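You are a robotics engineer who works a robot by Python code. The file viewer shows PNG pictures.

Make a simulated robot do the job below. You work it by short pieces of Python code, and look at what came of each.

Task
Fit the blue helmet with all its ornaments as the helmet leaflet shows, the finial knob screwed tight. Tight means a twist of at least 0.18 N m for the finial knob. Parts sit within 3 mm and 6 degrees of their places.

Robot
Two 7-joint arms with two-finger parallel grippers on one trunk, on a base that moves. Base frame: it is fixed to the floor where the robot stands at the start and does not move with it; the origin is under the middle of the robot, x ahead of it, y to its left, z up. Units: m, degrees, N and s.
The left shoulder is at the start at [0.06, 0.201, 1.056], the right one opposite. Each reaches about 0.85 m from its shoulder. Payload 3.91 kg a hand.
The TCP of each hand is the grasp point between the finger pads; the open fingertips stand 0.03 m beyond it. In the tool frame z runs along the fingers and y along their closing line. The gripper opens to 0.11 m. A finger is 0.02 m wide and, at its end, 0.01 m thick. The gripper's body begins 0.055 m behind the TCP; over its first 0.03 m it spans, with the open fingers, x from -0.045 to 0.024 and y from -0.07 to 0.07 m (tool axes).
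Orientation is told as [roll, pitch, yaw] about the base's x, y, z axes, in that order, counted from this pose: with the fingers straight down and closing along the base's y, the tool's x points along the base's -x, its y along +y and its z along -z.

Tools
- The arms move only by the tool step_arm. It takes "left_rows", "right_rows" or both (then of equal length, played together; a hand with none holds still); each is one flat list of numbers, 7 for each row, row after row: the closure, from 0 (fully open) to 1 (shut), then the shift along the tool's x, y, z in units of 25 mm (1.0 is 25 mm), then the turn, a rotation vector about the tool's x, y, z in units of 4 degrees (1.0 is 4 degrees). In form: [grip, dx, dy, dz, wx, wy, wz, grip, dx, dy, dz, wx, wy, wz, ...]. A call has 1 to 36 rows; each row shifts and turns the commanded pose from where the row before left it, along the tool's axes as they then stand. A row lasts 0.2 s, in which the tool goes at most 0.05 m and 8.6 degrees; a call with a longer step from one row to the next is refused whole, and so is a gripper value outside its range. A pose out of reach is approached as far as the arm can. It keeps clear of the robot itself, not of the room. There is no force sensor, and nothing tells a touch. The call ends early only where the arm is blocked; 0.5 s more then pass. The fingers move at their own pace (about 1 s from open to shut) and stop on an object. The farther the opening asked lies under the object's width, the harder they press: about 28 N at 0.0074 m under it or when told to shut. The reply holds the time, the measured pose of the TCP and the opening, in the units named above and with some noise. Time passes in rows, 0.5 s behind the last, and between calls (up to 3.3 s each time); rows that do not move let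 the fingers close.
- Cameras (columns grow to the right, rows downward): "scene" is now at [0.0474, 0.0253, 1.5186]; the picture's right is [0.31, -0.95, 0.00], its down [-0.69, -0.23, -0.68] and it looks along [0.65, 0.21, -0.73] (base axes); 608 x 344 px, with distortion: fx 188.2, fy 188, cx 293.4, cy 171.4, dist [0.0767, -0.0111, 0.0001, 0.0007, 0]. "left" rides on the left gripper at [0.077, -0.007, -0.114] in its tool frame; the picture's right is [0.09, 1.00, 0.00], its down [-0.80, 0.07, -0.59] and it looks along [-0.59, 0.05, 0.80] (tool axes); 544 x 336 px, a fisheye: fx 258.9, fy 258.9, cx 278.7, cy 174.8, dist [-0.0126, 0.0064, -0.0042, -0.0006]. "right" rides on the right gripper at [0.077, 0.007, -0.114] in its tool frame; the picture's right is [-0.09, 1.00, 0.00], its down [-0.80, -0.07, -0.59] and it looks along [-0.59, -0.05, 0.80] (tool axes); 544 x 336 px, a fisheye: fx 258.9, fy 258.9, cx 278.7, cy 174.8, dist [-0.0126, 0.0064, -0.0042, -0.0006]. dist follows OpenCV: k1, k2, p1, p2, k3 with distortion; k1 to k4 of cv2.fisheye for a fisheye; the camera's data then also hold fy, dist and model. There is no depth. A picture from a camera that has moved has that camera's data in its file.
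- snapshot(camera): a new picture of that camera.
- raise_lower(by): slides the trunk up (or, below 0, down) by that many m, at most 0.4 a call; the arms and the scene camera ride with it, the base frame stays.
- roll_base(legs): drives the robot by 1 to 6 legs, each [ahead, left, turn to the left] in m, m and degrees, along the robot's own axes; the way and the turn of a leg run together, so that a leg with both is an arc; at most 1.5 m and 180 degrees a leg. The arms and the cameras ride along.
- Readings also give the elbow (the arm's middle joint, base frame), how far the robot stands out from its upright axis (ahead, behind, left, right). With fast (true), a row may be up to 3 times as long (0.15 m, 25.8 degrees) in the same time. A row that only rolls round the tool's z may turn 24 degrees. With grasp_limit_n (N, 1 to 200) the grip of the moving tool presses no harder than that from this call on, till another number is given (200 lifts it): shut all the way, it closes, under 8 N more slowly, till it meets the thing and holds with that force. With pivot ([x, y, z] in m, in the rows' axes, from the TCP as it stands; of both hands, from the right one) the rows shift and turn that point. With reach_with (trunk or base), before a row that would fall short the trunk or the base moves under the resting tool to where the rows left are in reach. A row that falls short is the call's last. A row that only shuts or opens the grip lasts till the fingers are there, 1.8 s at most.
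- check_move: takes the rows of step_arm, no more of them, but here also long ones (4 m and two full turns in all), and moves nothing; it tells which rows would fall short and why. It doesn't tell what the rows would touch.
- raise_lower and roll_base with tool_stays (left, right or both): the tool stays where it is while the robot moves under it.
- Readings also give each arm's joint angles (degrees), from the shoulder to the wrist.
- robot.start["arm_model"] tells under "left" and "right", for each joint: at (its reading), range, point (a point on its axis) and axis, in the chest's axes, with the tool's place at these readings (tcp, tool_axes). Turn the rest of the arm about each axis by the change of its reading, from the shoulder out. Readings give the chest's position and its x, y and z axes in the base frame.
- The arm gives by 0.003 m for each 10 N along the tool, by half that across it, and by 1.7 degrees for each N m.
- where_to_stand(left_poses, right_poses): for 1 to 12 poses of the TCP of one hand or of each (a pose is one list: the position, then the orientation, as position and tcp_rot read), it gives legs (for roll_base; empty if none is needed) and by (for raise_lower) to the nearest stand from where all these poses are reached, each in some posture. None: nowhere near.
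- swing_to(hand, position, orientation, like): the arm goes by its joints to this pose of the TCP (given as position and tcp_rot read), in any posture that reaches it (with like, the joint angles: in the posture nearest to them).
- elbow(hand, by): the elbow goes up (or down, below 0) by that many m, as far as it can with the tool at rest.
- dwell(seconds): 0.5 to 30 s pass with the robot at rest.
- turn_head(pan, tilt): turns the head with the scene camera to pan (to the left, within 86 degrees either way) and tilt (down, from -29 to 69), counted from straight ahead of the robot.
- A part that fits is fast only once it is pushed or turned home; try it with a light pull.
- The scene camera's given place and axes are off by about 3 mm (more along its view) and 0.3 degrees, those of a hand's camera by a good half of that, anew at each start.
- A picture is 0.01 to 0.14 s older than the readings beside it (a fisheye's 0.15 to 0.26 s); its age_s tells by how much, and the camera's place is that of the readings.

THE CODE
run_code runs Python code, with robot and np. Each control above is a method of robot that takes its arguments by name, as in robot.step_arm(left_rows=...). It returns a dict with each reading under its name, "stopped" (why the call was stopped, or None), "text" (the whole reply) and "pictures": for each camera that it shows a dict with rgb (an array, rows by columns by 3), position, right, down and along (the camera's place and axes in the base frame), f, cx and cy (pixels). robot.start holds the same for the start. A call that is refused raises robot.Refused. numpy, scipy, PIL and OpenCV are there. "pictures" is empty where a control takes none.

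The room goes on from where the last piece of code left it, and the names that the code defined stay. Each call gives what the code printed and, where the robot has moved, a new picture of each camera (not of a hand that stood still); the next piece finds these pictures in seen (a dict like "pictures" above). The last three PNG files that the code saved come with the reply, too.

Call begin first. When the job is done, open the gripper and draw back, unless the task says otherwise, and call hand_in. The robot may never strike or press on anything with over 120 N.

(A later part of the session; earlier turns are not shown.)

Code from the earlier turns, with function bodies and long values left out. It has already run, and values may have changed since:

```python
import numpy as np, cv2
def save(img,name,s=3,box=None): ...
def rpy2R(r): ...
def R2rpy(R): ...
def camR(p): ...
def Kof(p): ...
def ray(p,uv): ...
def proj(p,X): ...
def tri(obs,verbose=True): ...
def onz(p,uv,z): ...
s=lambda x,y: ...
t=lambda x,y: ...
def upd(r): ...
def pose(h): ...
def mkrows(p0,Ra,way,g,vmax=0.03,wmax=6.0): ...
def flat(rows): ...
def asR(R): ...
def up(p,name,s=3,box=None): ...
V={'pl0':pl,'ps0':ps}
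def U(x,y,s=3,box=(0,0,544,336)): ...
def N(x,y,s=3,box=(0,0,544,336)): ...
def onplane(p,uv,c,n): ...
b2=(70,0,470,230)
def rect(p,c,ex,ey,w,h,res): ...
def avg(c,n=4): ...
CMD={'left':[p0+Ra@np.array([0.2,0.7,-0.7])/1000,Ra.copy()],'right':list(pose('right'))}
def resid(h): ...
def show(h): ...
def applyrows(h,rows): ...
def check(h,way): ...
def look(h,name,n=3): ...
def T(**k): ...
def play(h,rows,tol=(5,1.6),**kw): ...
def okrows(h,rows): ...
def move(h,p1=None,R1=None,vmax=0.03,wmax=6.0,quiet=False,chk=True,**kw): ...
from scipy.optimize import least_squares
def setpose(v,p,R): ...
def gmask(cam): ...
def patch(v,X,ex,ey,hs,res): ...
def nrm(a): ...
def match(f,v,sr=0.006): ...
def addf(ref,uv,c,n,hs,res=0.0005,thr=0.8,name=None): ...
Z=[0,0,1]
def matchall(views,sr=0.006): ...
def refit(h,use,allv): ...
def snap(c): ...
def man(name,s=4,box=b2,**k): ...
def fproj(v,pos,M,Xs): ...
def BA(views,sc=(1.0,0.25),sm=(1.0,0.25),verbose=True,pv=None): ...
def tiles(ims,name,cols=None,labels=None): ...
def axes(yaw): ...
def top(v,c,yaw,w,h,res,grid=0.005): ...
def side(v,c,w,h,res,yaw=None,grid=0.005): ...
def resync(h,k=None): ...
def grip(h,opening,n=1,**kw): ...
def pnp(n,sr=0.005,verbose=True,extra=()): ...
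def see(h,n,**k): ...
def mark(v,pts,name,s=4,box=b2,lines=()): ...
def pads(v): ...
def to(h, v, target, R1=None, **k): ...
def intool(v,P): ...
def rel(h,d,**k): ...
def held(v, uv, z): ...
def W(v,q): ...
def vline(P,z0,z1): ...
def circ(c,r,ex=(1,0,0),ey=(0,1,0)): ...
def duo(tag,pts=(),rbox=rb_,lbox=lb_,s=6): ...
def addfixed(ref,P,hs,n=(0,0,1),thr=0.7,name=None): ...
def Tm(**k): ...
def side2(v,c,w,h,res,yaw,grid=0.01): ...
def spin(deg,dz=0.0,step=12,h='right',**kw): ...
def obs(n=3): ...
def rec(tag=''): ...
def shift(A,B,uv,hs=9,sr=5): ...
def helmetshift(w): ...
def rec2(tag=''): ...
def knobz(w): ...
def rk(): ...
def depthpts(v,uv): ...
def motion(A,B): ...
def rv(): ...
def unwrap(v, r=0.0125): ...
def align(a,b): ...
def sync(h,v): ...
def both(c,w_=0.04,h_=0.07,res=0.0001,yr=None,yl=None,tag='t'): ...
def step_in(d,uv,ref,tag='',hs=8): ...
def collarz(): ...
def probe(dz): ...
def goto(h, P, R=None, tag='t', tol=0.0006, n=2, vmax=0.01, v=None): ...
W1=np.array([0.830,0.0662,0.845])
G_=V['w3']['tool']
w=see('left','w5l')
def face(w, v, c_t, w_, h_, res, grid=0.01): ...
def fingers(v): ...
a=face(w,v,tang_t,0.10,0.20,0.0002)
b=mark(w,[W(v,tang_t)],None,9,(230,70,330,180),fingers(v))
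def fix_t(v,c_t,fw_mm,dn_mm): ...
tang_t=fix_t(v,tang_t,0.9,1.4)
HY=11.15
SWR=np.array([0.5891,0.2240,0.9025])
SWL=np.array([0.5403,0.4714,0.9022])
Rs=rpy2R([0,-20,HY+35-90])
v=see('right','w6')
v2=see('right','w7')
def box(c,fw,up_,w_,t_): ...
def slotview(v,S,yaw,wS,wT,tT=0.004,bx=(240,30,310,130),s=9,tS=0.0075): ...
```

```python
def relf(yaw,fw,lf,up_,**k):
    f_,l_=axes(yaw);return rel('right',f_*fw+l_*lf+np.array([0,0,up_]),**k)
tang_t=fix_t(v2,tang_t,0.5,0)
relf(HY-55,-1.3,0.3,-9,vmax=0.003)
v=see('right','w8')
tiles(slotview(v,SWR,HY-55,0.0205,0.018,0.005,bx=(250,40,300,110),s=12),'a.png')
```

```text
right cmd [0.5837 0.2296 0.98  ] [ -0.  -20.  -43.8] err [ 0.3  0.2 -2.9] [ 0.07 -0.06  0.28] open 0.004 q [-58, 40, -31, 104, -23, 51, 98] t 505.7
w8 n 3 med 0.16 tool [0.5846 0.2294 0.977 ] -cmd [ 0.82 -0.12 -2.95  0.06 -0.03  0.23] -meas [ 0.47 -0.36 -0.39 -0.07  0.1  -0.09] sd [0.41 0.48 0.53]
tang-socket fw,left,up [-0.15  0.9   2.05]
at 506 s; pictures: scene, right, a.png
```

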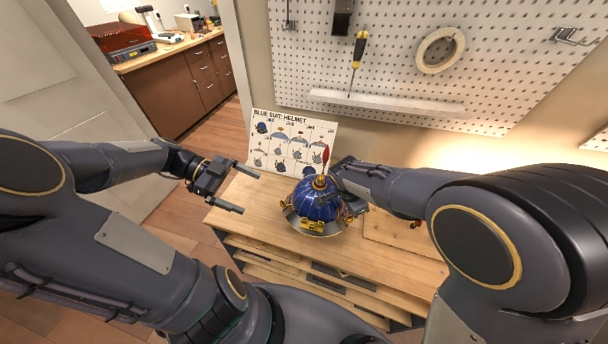

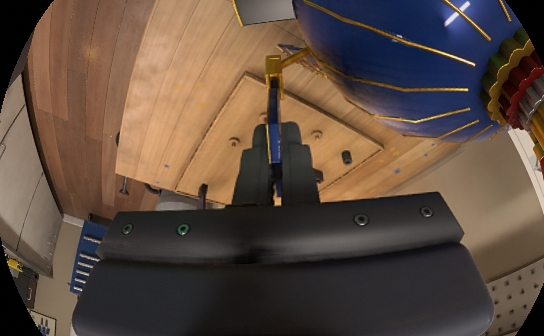

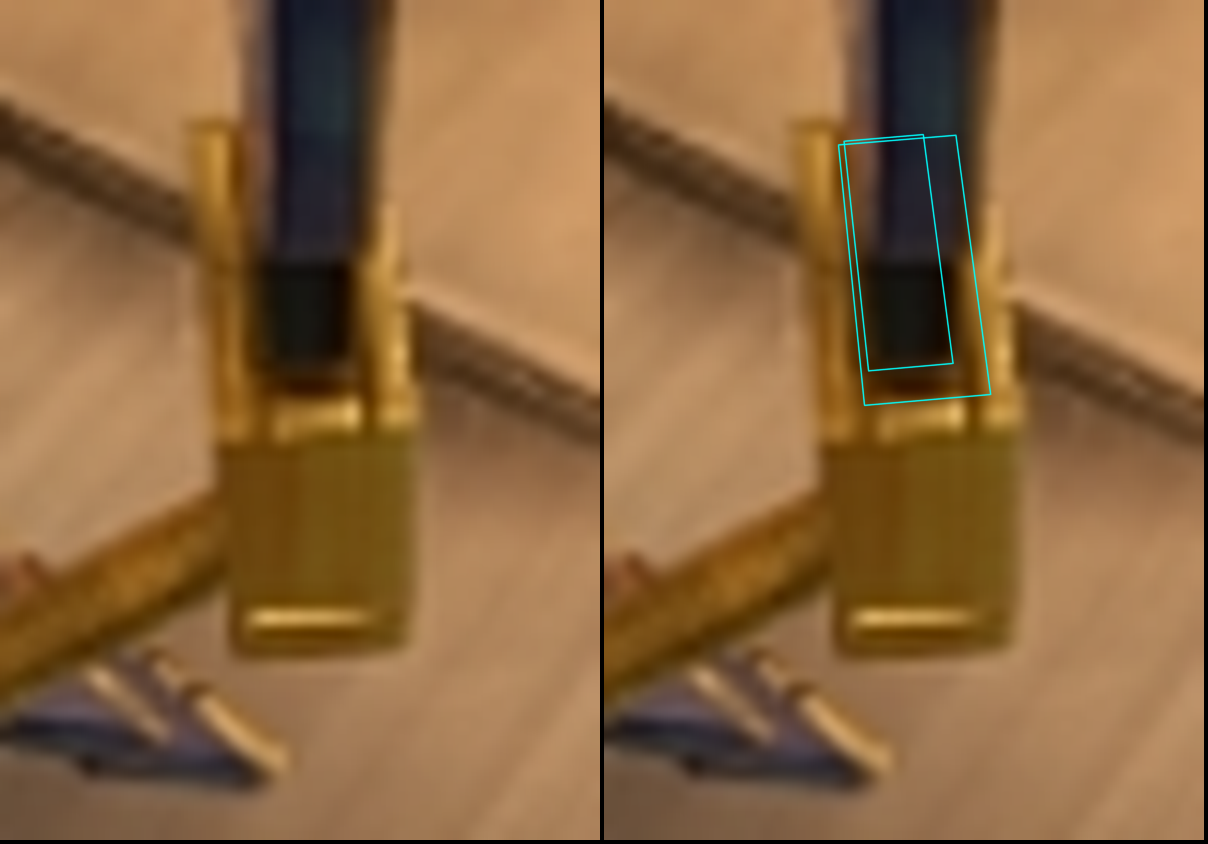

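```python
def insert(S,yaw,steps,uvp,ref,hs=6,stop=2.3):
    base=None
    for d in steps:
        relf(yaw,*d,vmax=0.002,quiet=True,tol=(12,2))
        v=see('right','t',verbose=False);s_=shift(ref,v,uvp,hs)
        Tg=W(v,tang_t);off=(v['tool'][0]-CMD['right'][0])*1000;offm=(v['meas'][0]-CMD['right'][0])*1000
        if base is None: base=off[2]
        print('depth',round((S[2]-Tg[2])*1000,1),'fw,left',np.round([(Tg-S)@axes(yaw)[0]*1000,(Tg-S)@axes(yaw)[1]*1000],1),'true-cmd',np.round(off,1),'meas-cmd z',round(offm[2],1),'in-hand px',np.round(s_,2))
        if np.abs(s_).max()>1.2 or off[2]-base>stop: break
    return v
sync('right',v);Vref=v
v=insert(SWR,HY-55,[(0,-0.5,-1),(0,0,-5),(0,0,-8),(0,0,-6),(0,0,-2),(0,0,-2),(0,0,-2),(0,0,-2)],(274,125),Vref)
tiles(slotview(v,SWR,HY-55,0.0205,0.018,0.005,bx=(250,55,300,135),s=10),'a.png')
```

```text
depth -1.1 fw,left [-0.   0.1] true-cmd [-0.1 -0.2  0.1] meas-cmd z 0.1 in-hand px [ 0.17 -0.01]
depth 3.8 fw,left [1.  0.6] true-cmd [ 0.8 -0.5  0.1] meas-cmd z 0.1 in-hand px [0.18 0.06]
depth 12.5 fw,left [1.3 0.1] true-cmd [ 0.7 -1.1 -0.6] meas-cmd z -1.0 in-hand px [ 0.16 -0.03]
depth 18.6 fw,left [1.3 1. ] true-cmd [ 1.4 -0.3 -0.6] meas-cmd z -1.8 in-hand px [0.18 0.05]
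depth 19.9 fw,left [1.1 0.6] true-cmd [ 0.8 -0.5  0.1] meas-cmd z -0.1 in-hand px [0.19 0.03]
depth 22.1 fw,left [1.2 0.7] true-cmd [ 1.  -0.5 -0.2] meas-cmd z -0.8 in-hand px [ 0.2  -0.11]
depth 22.3 fw,left [1.2 0.8] true-cmd [ 1.  -0.5  1.6] meas-cmd z 1.6 in-hand px [ 0.2  -0.04]
depth 22.4 fw,left [1.2 0.9] true-cmd [ 0.9 -0.4  3.5] meas-cmd z 3.6 in-hand px [ 0.22 -0.11]
tang-socket fw,left,up [  1.21   0.86 -22.37]
at 515 s; pictures: scene, right, a.png
```

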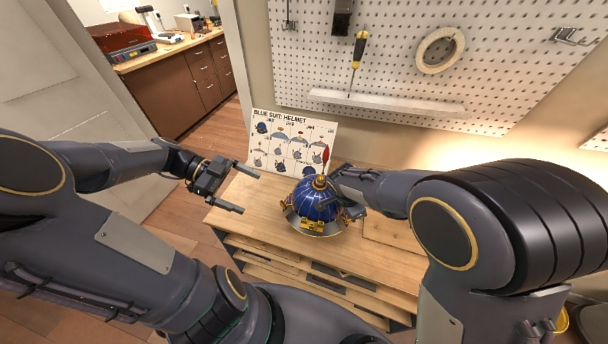

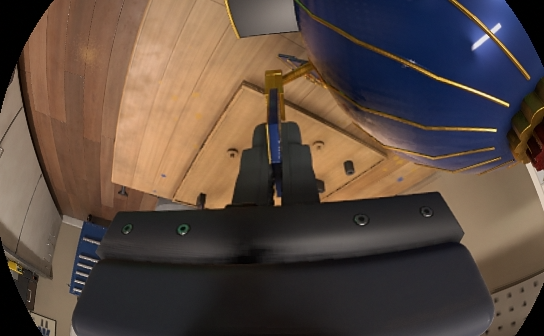

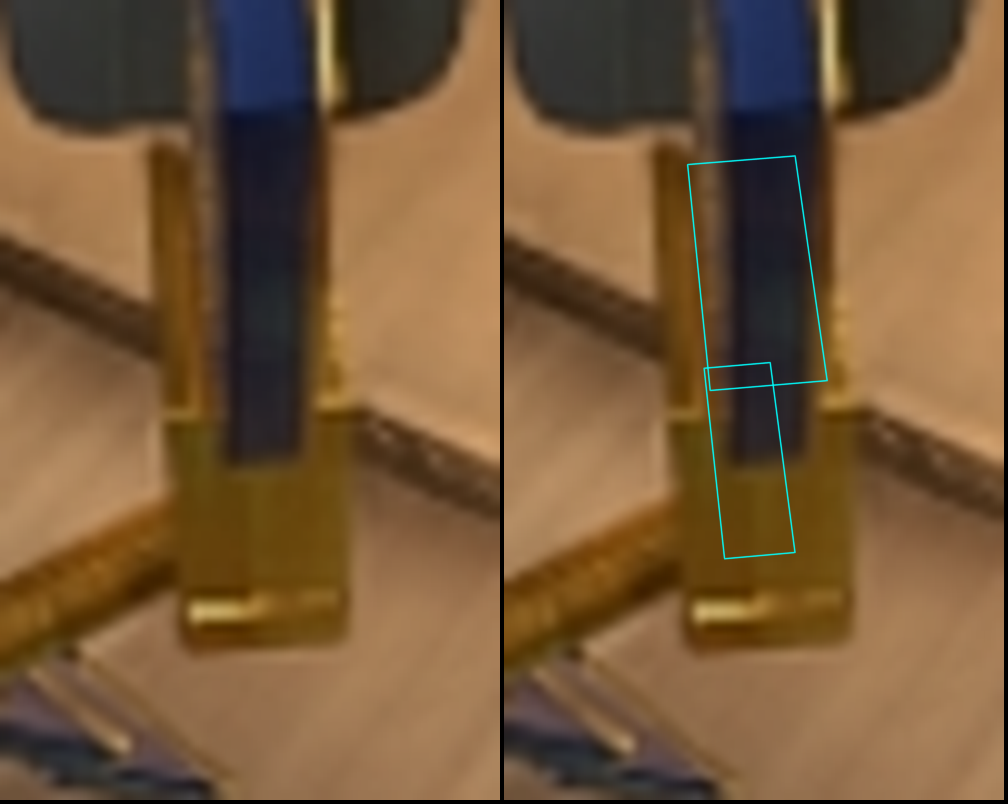

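```python
rel('right',[0,0,2.5],vmax=0.002,tol=(12,2))
grip('right',0.024,4,tol=(12,2))
v=see('right','w9');sync('right',v)
rel('right',[0,0,75],vmax=0.015)
v=see('right','w10');a=mark(v,[],None,6,(220,0,330,130))
move('right',[0.58,0.10,1.06],[0,-20,-60])
W2=np.array([0.6940,-0.1148,0.845]);Rw=rpy2R([0,-20,-81.7])
move('right',W2+[0,0.02,0.14],Rw)
grip('right',0.03,3)
move('right',W2+[0,0,0.045]-Rw[:,2]*0.016,Rw,vmax=0.02)
v=see('right','x1')
b=mark(v,[W2,[0.694,-0.1148,0.808]],None,6,(220,10,330,160),pads(v))
tiles([a,b],'a.png')
```

```text
right cmd [0.5842 0.2291 0.9515] [  0.1 -20.  -43.6] err [ 0.6 -0.4  1.1] [-0.06 -0.24 -0.01] open 0.004 q [-58, 42, -31, 106, -23, 47, 99] t 515.9
right opening 0.0241
w9 n 2 med 0.14 tool [0.5837 0.2295 0.9516] -cmd [-0.52  0.45  0.06 -0.08 -0.15  0.15] -meas [ 1.11 -0.16 -0.13  0.05  0.03 -0.  ] sd [0.43 0.47 0.48]
right cmd [0.5837 0.2295 1.0266] [  0.1 -20.1 -43.5] err [-0.7  0.1  0.1] [-0.05 -0.03  0.  ] open 0.0241 q [-61, 35, -32, 101, -23, 60, 95] t 519.2
w10 n 6 med 0.18 tool [0.5842 0.229  1.0258] -cmd [ 0.5  -0.57 -0.8  -0.1  -0.09 -0.12] -meas [ 1.21 -0.83 -0.53 -0.05 -0.06 -0.12] sd [0.47 0.52 0.42]
right cmd [0.58 0.1  1.06] [  0. -20. -60.] err [-1.2  0.1 -0.9] [ 0.08  0.26 -0.17] open 0.0241 q [-59, 20, -42, 107, -28, 66, 99] t 521.3
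right cmd [ 0.694  -0.0948  0.985 ] [ -0.  -20.  -81.7] err [-1.8 -0.5 -3. ] [-0.05  0.37 -0.34] open 0.0241 q [-21, 35, -45, 89, -18, 54, 84] t 523.4
right opening 0.0303
right cmd [ 0.6932 -0.1094  0.905 ] [  0.  -20.  -81.7] err [-2.  -1.5 -3.3] [-0.05  0.37 -0.44] open 0.0303 q [-14, 43, -43, 93, -16, 42, 84] t 526.4
x1 n 1 med 0.09 tool [ 0.6909 -0.1101  0.904 ] -cmd [-2.36 -0.73 -1.08 -0.1   0.27 -0.37] -meas [-0.45  0.68  1.96  0.04  0.    0.03] sd [0.42 0.64 0.82]
at 527 s; pictures: scene, right, a.png
```

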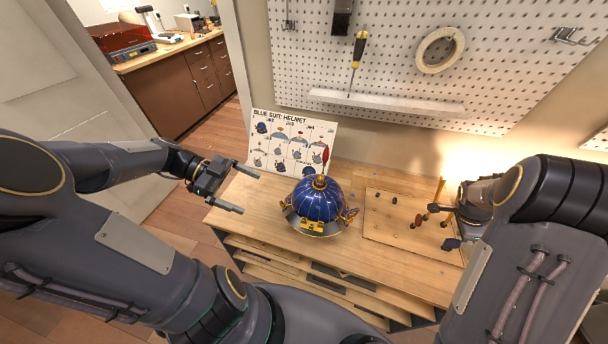

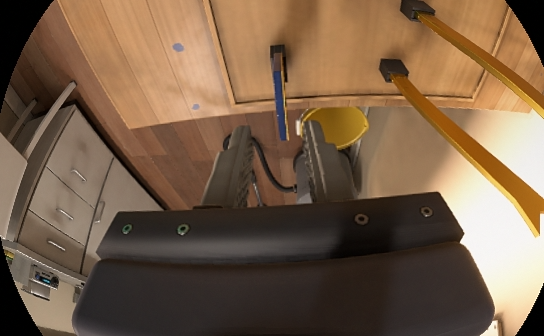

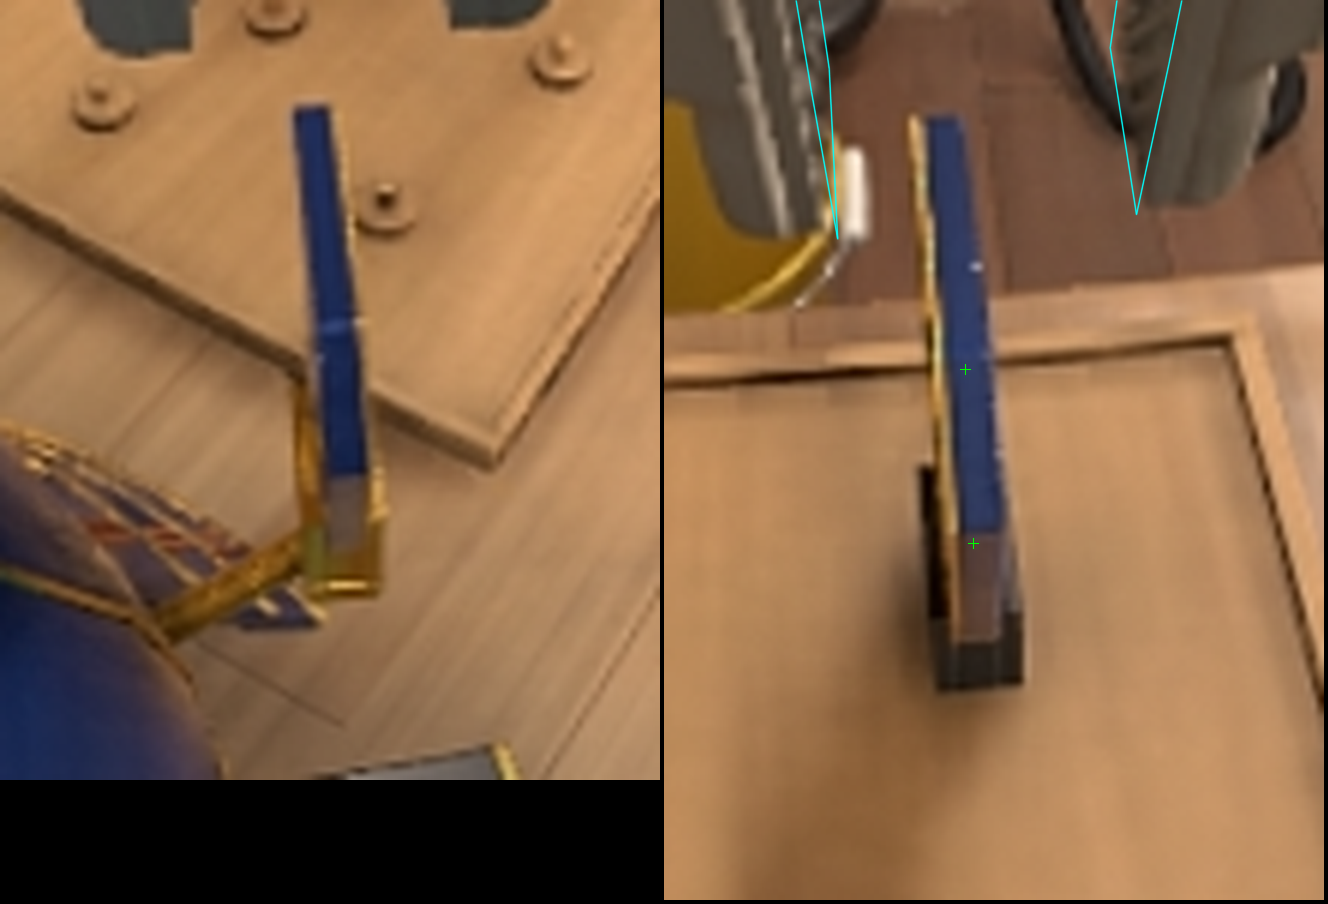

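```python
def fitpart(v,uvs,pts,c0,yaw):
    f_,l_=axes(yaw);Q=np.array([f_*a+np.array([0,0,z]) for a,z in pts])
    s=least_squares(lambda x:np.r_[(proj(v,np.array(c0)+x/1000+Q)-np.array(uvs)).ravel()/0.4,x/5],np.zeros(3))
    print('offset',np.round(s.x,1),'res',np.round(s.fun[:-3]*0.4,1));return np.array(c0)+s.x/1000
WP=[(0.0175,0.0225),(-0.0283,0.009),(-0.018,-0.0335),(-0.01275,-0.0575)]
c1=fitpart(V['w1'],[U(*q,7,(190,10,370,180)) for q in[(618,270),(658,743),(660,874),(660,930)]],WP,W1,8.3)
c2=fitpart(v,[U(x-664,y,6,(220,10,330,160)) for x,y in[(944,118),(981,532),(979,638),(980,686)]],WP,W2,-81.7)
f_,l_=axes(8.3);d1=c1-W1;f2,l2=axes(-81.7)
W2c=c2-(f2*(d1@f_)+l2*(d1@l_)+np.array([0,0,d1[2]]));print(W2c)
sync('right',v)
move('right',W2c-Rw[:,2]*0.016,Rw,vmax=0.01)
v=see('right','x2')
tiles([mark(V['w2'],[],None,4,(190,10,370,210)),mark(v,[W2c],None,4,(190,10,370,210),pads(v))],'a.png')
```

```text
offset [0.1 0.1 0. ] res [ 0.4 -0.3 -0.5  0.9  0.1 -0.2  0.2 -0.7]
offset [ 0.6 -0.5  0.1] res [ 0.5 -0.5 -0.1  1.4 -0.3 -0.5 -0.1 -0.9]
[ 0.69456225 -0.11515594  0.84502636]
right cmd [ 0.6938 -0.1097  0.8601] [  0.  -20.  -81.7] err [ 0.4  0.  -1.5] [0.1  0.01 0.1 ] open 0.0303 q [-11, 48, -42, 92, -14, 36, 84] t 528.4
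x2 n 0 med None tool [ 0.694  -0.1097  0.8592] -cmd [ 0.27  0.03 -0.88  0.16 -0.05  0.1 ] -meas [-0.16 -0.02  0.48 -0.05  0.02 -0.03] sd [0.57 0.55 0.7 ]
at 529 s; pictures: scene, right, a.png
```

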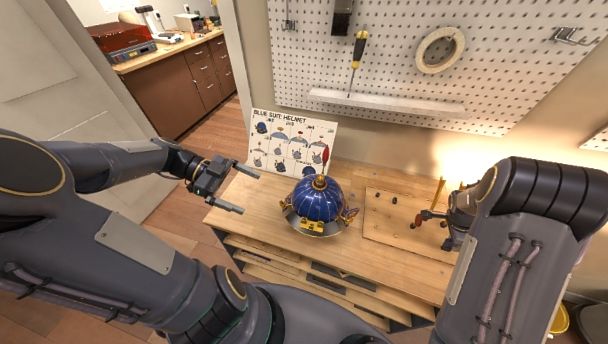

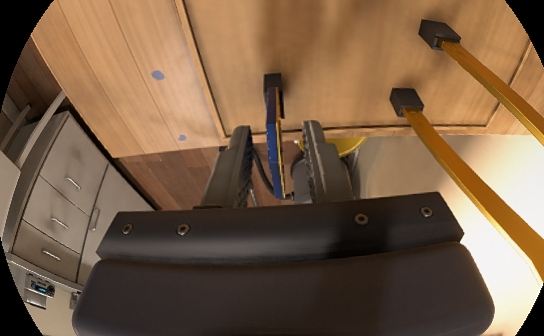

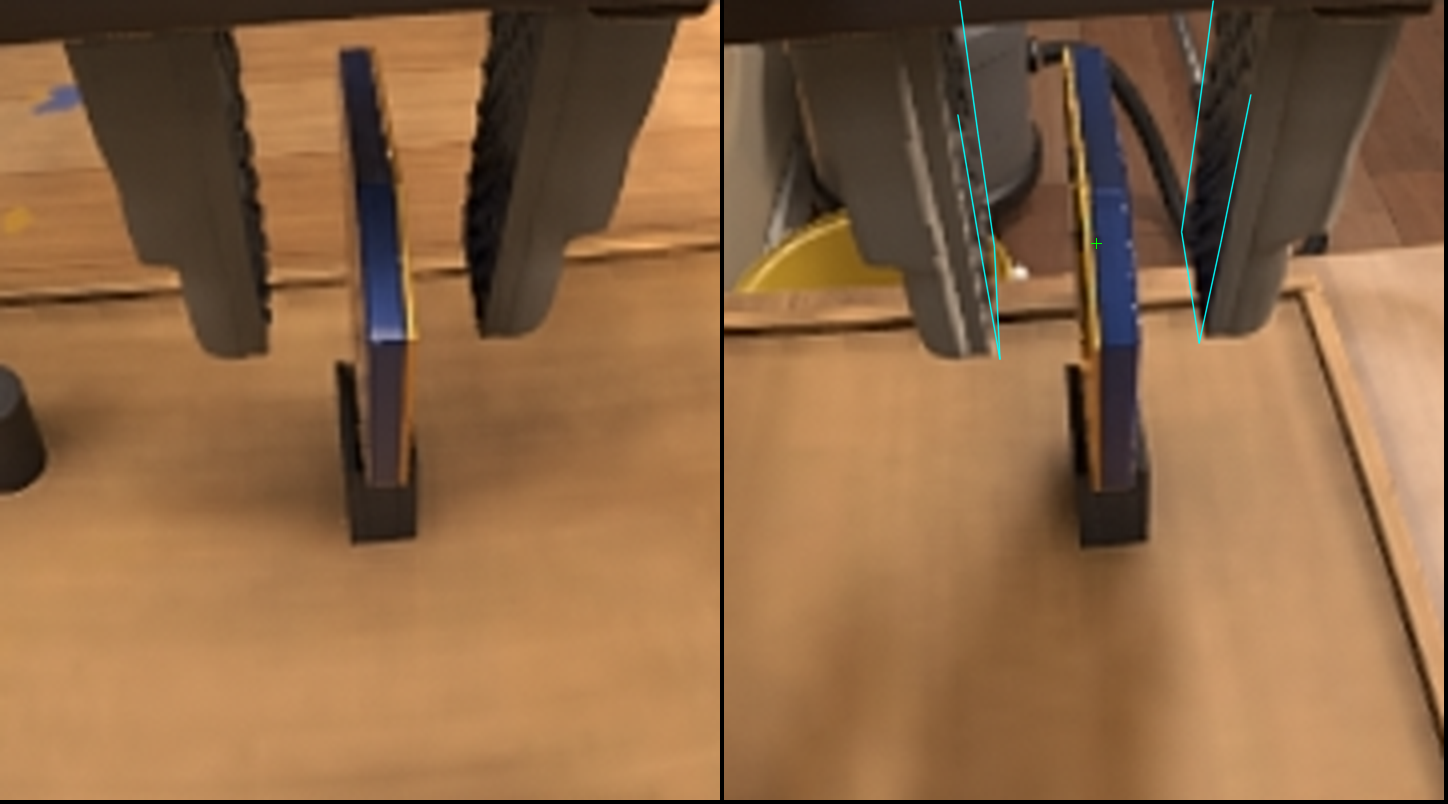

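```python
relf(-81.7,-0.3,-0.8,0)
grip('right',0.014,4)
grip('right',0.0,grasp_limit_n=22)
v=see('right','x3');a=mark(v,[],None,4,(190,10,370,210))
rel('right',[0,0,30],vmax=0.005)
move('right',[0.66,-0.06,1.03],vmax=0.025)
move('right',[0.52,0.12,1.11],[0,-20,-20])
move('right',[0.45,0.385,1.11],[0,-20,14])
v=see('right','x5');w=see('left','x5l')
b=face(w,v,tang_t,0.10,0.16,0.0002)
c=mark(w,[W(v,tang_t)],None,7,(230,70,330,180),fingers(v))
tiles([b,c],'a.png')
```

```text
right cmd [ 0.6929 -0.1096  0.8601] [  0.  -20.  -81.7] err [ 1.3 -0.1 -1.3] [ 0.21 -0.06  0.13] open 0.0303 q [-11, 48, -42, 92, -14, 36, 84] t 529.1
right opening 0.0141
right opening 0.0046
x3 n 0 med None tool [ 0.6937 -0.1095  0.8596] -cmd [ 0.74  0.1  -0.48 -0.01  0.07  0.12] -meas [-0.42 -0.06  0.28  0.   -0.02 -0.04] sd [0.66 0.55 0.6 ]
right cmd [ 0.6929 -0.1096  0.8901] [  0.  -20.  -81.7] err [ 0.4 -0.3  0.1] [0.07 0.2  0.13] open 0.0043 q [-14, 45, -43, 92, -15, 40, 84] t 533.5
right cmd [ 0.66 -0.06  1.03] [  0.  -20.  -81.7] err [ 1.3 -1.4 -0.3] [0.07 0.2  0.13] open 0.0043 q [-33, 28, -49, 94, -21, 60, 88] t 535.4
right cmd [0.52 0.12 1.11] [  0. -20. -20.] err [1.4 0.1 0.7] [0.03 0.09 0.1 ] open 0.0043 q [-67, 0, -32, 116, -36, 71, 74] t 538.0
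right cmd [0.45  0.385 1.11 ] [  0. -20.  14.] err [-1.  -0.8  2.3] [-0.09 -0.02  0.07] open 0.0043 q [-75, 30, -16, 94, -20, 64, 61] t 541.0
x5 n 7 med 0.09 tool [0.4493 0.3852 1.1115] -cmd [-0.71  0.2   1.48  0.02 -0.02  0.14] -meas [ 0.29  1.1  -0.82  0.2   0.03  0.1 ] sd [0.43 0.56 0.56]
x5l n 1 med 0.07 tool [0.419  0.5204 1.1013] -cmd [-1.02  0.37  1.27 -0.09  0.07 -0.12] -meas [ 0.28 -0.43 -1.03  0.02  0.05 -0.03] sd [0.64 0.58 0.96]
at 542 s; pictures: scene, right, a.png
```

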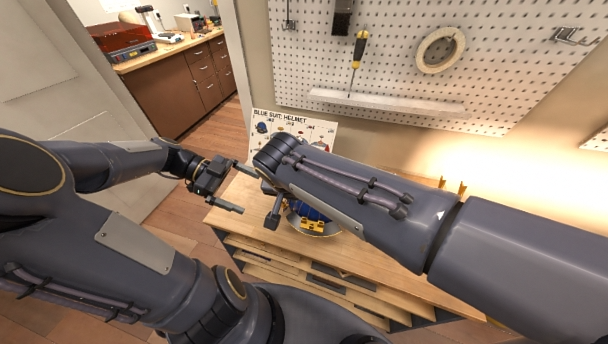

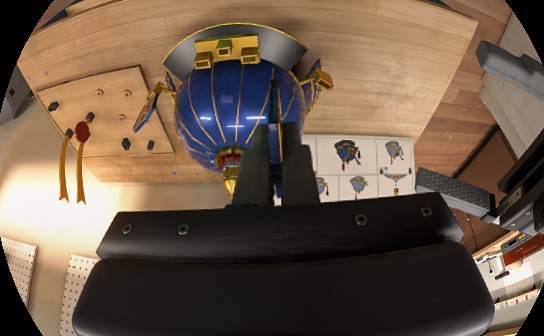

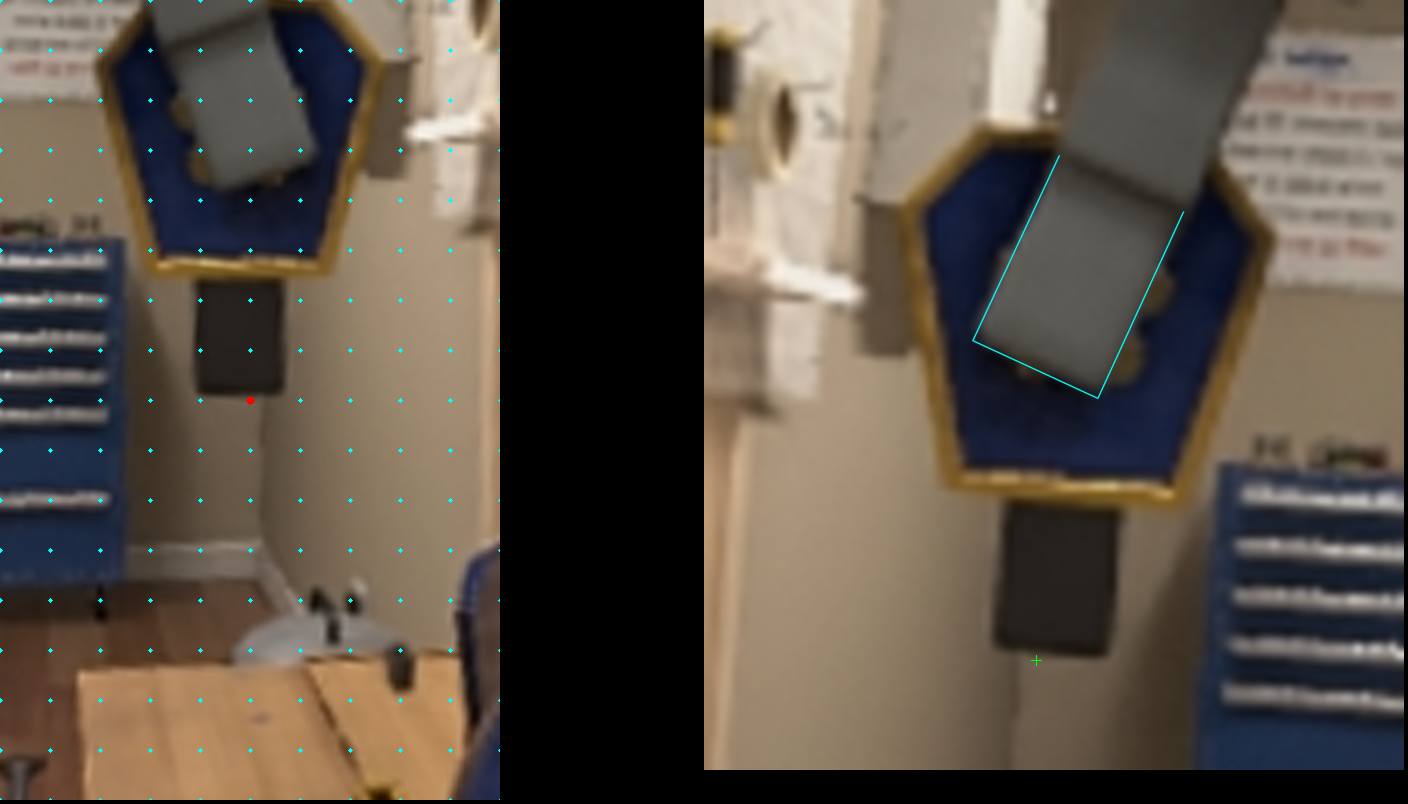

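```python
tang_t0=tang_t.copy()
tang_t=fix_t(V['x5'],tang_t,-1.2,-0.4)
move('left',np.array([0.42,0.68,1.16]),None,vmax=0.04)
R=rpy2R([0,-20,66.15])
P=SWL+np.array([0,0,0.075])-R@tang_t
print(P)
check('right',[(P+np.array([0,0,0.05]),R),(P,R),(P-np.array([0,0,0.10]),R)])
```

```text
left cmd [0.42 0.68 1.16] [  0. -65. -76.] err [-1.  -0.3  0. ] [-0.11  0.02 -0.09] open 0.11 q [66, 15, 19, 78, 32, 115, -124] t 543.5
[0.53798953 0.46617382 1.04925354]
every row is in reach
at 544 s; pictures: scene, left
```

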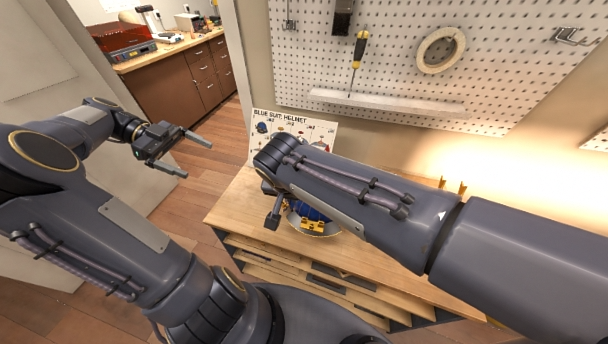

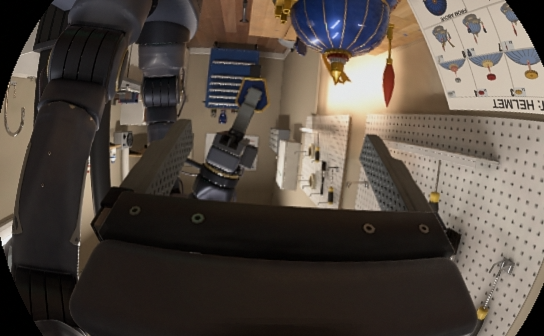

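```python
P=SWL+np.array([0,0,0.06])-R@tang_t
move('right',P+np.array([0,0,0.07]),R,vmax=0.025)
move('right',P,R,vmax=0.015)
v=see('right','y0')
up(v,'a.png',4,b2)
tiles(slotview(v,SWL,66.15,0.0205,0.018,0.005,bx=(230,20,330,150),s=7),'b.png')
```

```text
right cmd [0.538  0.4662 1.1043] [  0.  -20.   66.1] err [-1.1 -1.7  0. ] [-0.08 -0.17 -0.22] open 0.0043 q [-50, 41, 2, 75, -13, 60, -2] t 545.9
right cmd [0.538  0.4662 1.0343] [  0.  -20.   66.1] err [ 0.9 -1.   0.7] [ 0.11 -0.25  0.08] open 0.0043 q [-48, 45, 2, 82, -15, 49, -2] t 547.5
y0 n 2 med 0.13 tool [0.538  0.4663 1.0345] -cmd [-0.04  0.12  0.27  0.13 -0.18  0.22] -meas [ 0.15  0.8  -0.28  0.03  0.07  0.14] sd [0.25 0.35 0.48]
tang-socket fw,left,up [ 3.400e-01 -4.000e-02  6.029e+01]
at 548 s; pictures: scene, right, a.png, b.png
```

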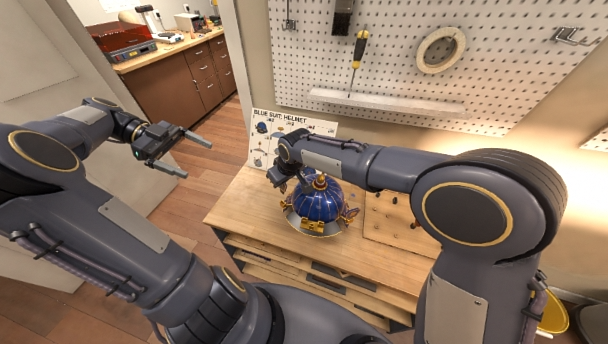

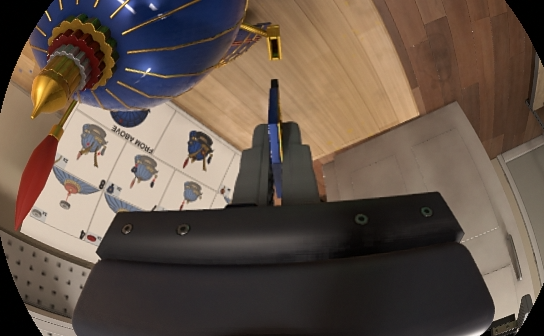

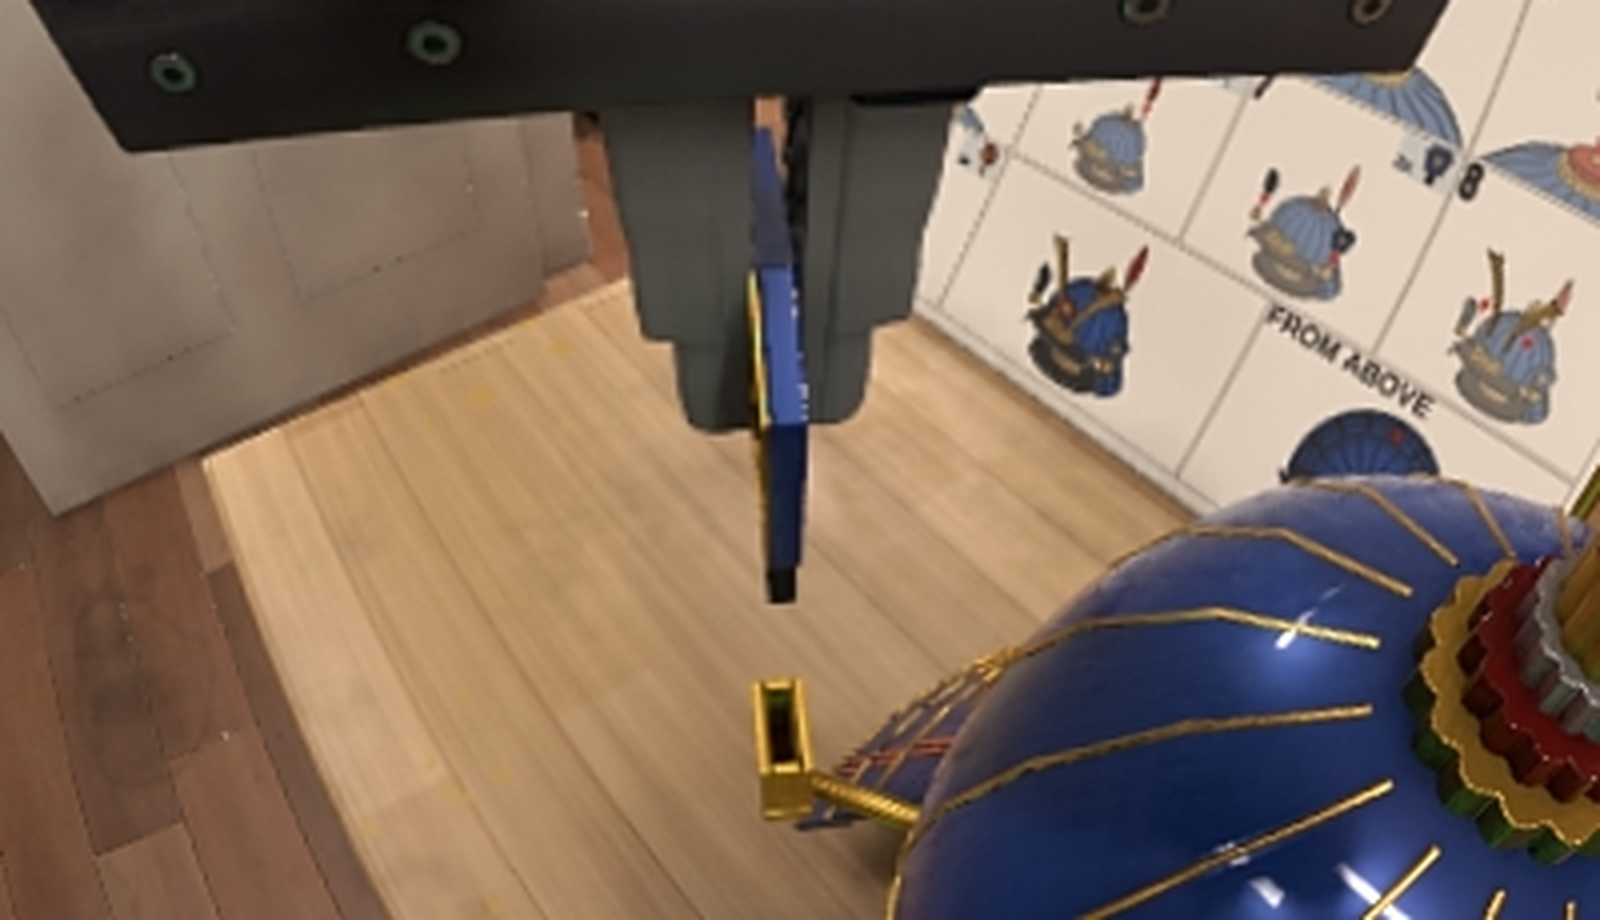

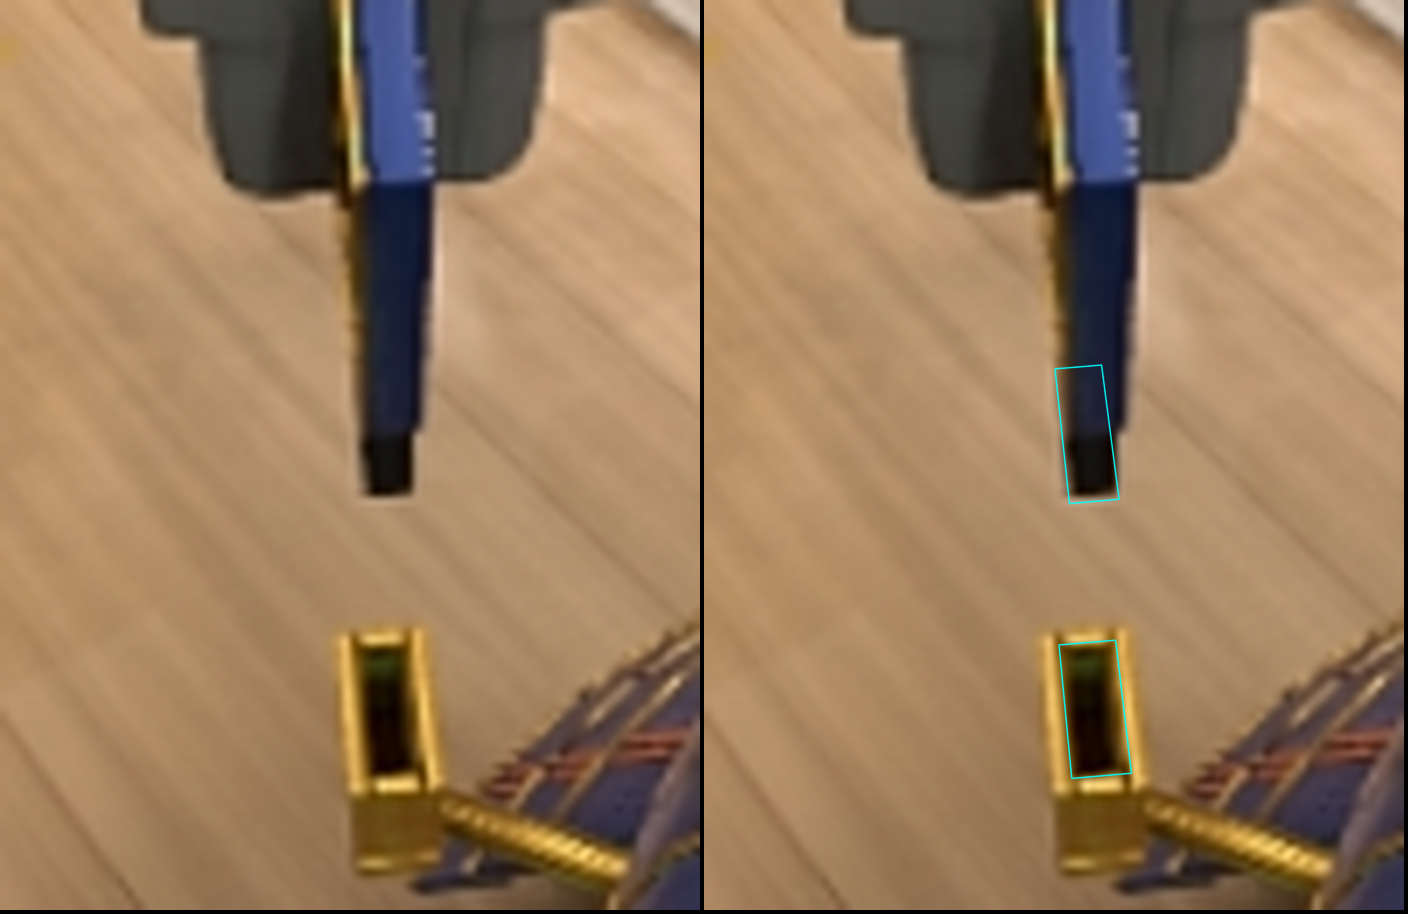

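```python
tang_t=fix_t(v,tang_t,0.5,0.0)
P=SWL+np.array([0,0,0.014])-R@tang_t
v=goto('right',P,tag='y1',v=v,n=1)
tiles(slotview(v,SWL,66.15,0.0205,0.018,0.005),'b.png')
```

```text
y1 n 1 med 0.07 tool [0.5379 0.4657 0.9893] -cmd [ 0.12  0.14  1.27  0.11 -0.21  0.06] -meas [ 0.34  0.93  0.06 -0.    0.04 -0.02] sd [0.27 0.39 0.56]
y1 n 0 med None tool [0.5381 0.4644 0.9867] -cmd [ 0.4  -1.19 -0.3   0.08 -0.19  0.06] -meas [-0.23  0.59  0.18 -0.03  0.06 -0.02] sd [0.58 0.8  0.57]
tang-socket fw,left,up [-0.91 -0.97 12.44]
at 551 s; pictures: scene, right, b.png
```

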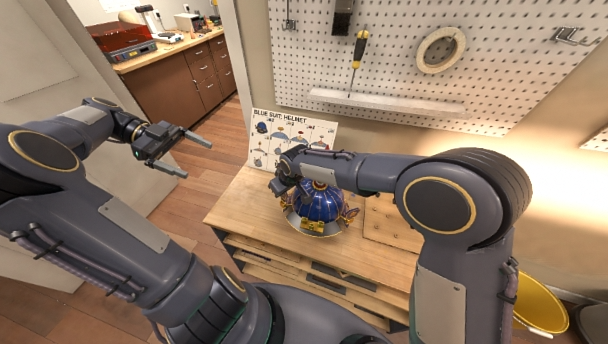

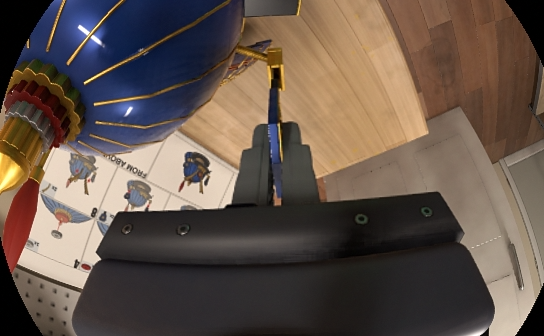

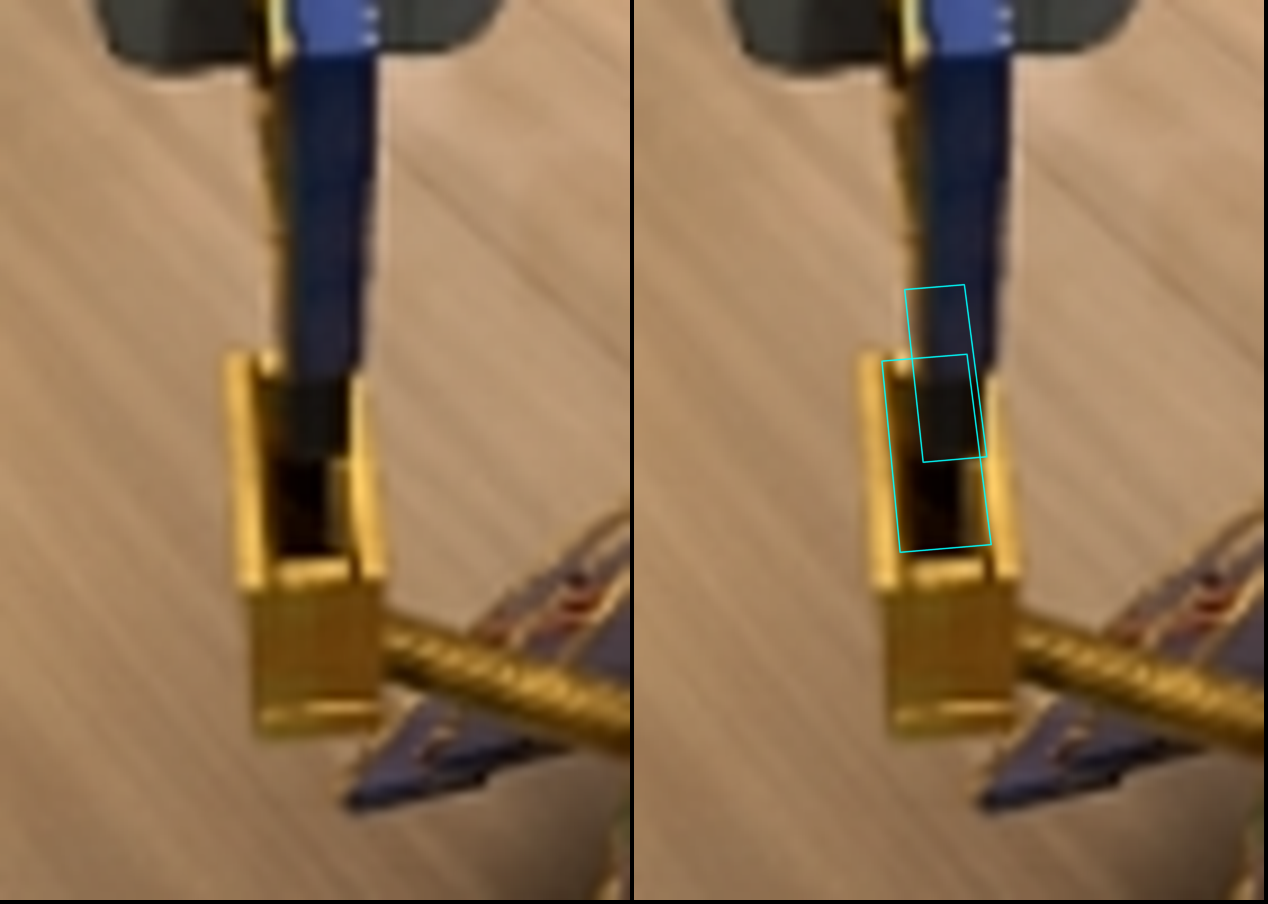

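```python
sync('right',v)
relf(66.15,0.2,1.1,-10.0,vmax=0.005)
v=see('right','y2')
tiles(slotview(v,SWL,66.15,0.0205,0.018,0.005),'b.png')
```

```text
right cmd [0.5371 0.465  0.9767] [ -0.2 -20.2  66.3] err [-1.1  0.8  0.9] [-0.12  0.11  0.16] open 0.0043 q [-47, 49, 1, 87, -16, 40, -1] t 551.8
y2 n 0 med None tool [0.5364 0.4655 0.9773] -cmd [-0.73  0.49  0.65 -0.02  0.05  0.04] -meas [ 0.41 -0.29 -0.37  0.01 -0.02 -0.01] sd [0.65 0.6  0.63]
tang-socket fw,left,up [-0.6   1.05  3.09]
at 552 s; pictures: scene, right, b.png
```

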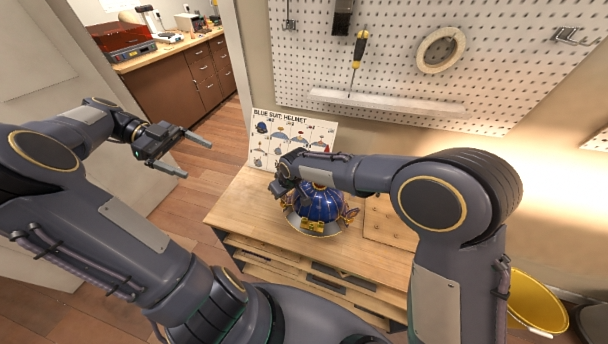

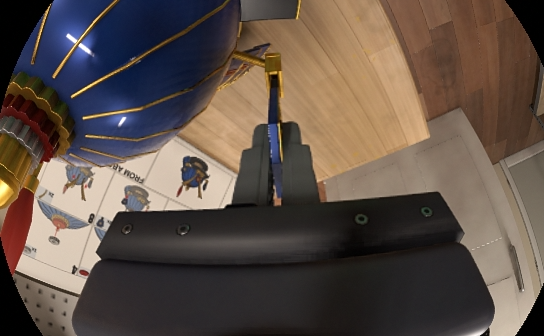

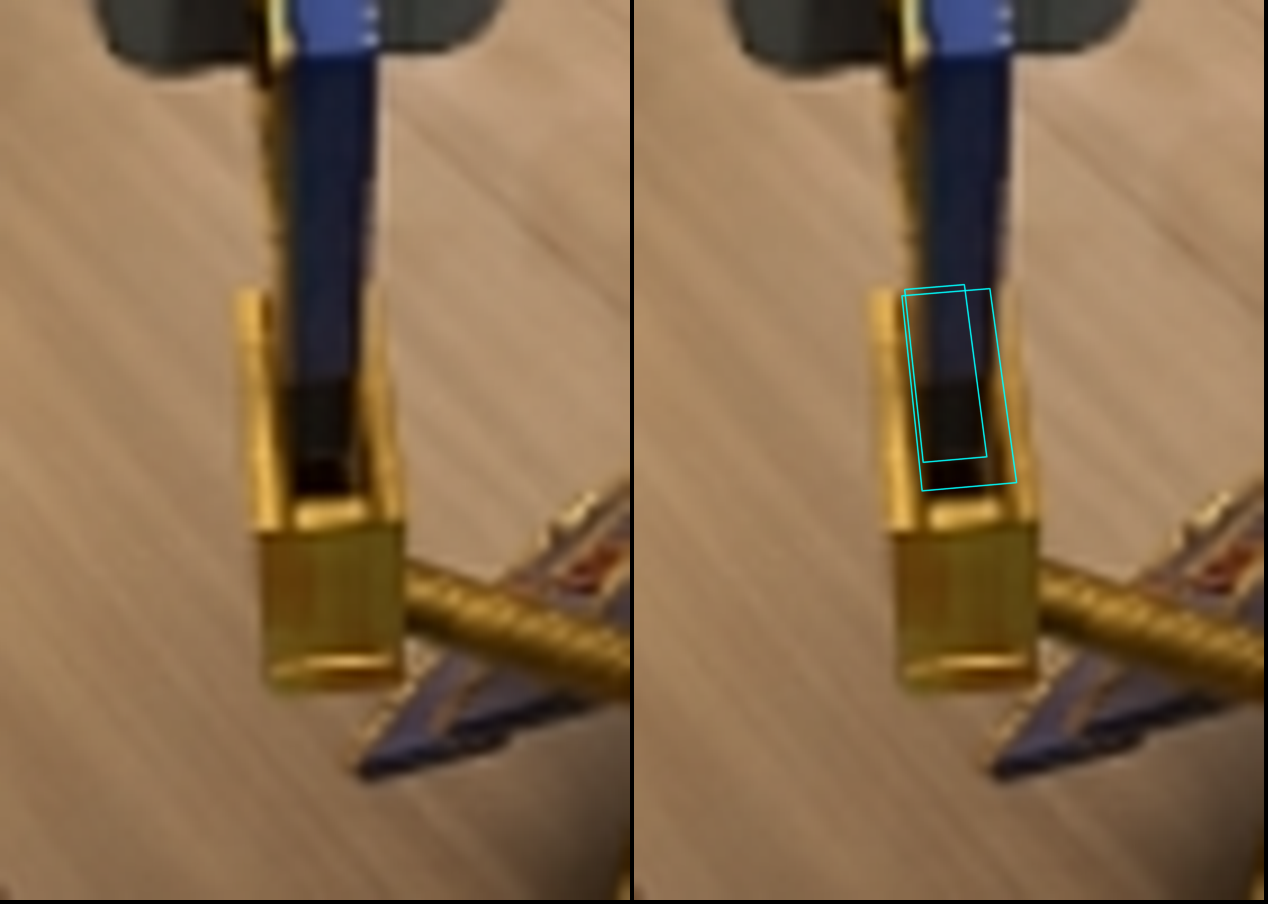

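```python
v=insert(SWL,66.15,[(-0.2,0,-2),(0,0,-5),(0,0,-8),(0,0,-6),(0,0,-2),(0,0,-2),(0,0,-2),(0,0,-1.5)],(274,125),V['y2'])
tiles(slotview(v,SWL,66.15,0.0205,0.018,0.005),'b.png')
```

```text
depth -1.2 fw,left [0.6 1. ] true-cmd [-0.1  1.7  0.7] meas-cmd z 1.1 in-hand px [0.06 0.01]
depth 2.6 fw,left [-0.6  0.2] true-cmd [0.2 0.1 2. ] meas-cmd z 2.6 in-hand px [0.06 0.  ]
depth 12.6 fw,left [0.3 0.4] true-cmd [ 0.2  1.  -0.1] meas-cmd z -0.1 in-hand px [0.07 0.03]
depth 18.7 fw,left [-0.  -0.1] true-cmd [ 0.6  0.5 -0.1] meas-cmd z -0.2 in-hand px [0.07 0.05]
depth 20.1 fw,left [-0.3  0.1] true-cmd [0.2 0.4 0.4] meas-cmd z 0.6 in-hand px [0.07 0.04]
depth 22.1 fw,left [0.2 0.7] true-cmd [-0.1  1.   0.5] meas-cmd z 0.7 in-hand px [0.07 0.04]
depth 23.6 fw,left [-0.2  0.5] true-cmd [0.  0.6 1. ] meas-cmd z 1.5 in-hand px [0.08 0.02]
depth 23.8 fw,left [-0.2  0.5] true-cmd [-0.1  0.6  2.3] meas-cmd z 2.9 in-hand px [0.07 0.04]
tang-socket fw,left,up [ -0.15   0.55 -23.76]
at 562 s; pictures: scene, right, b.png
```

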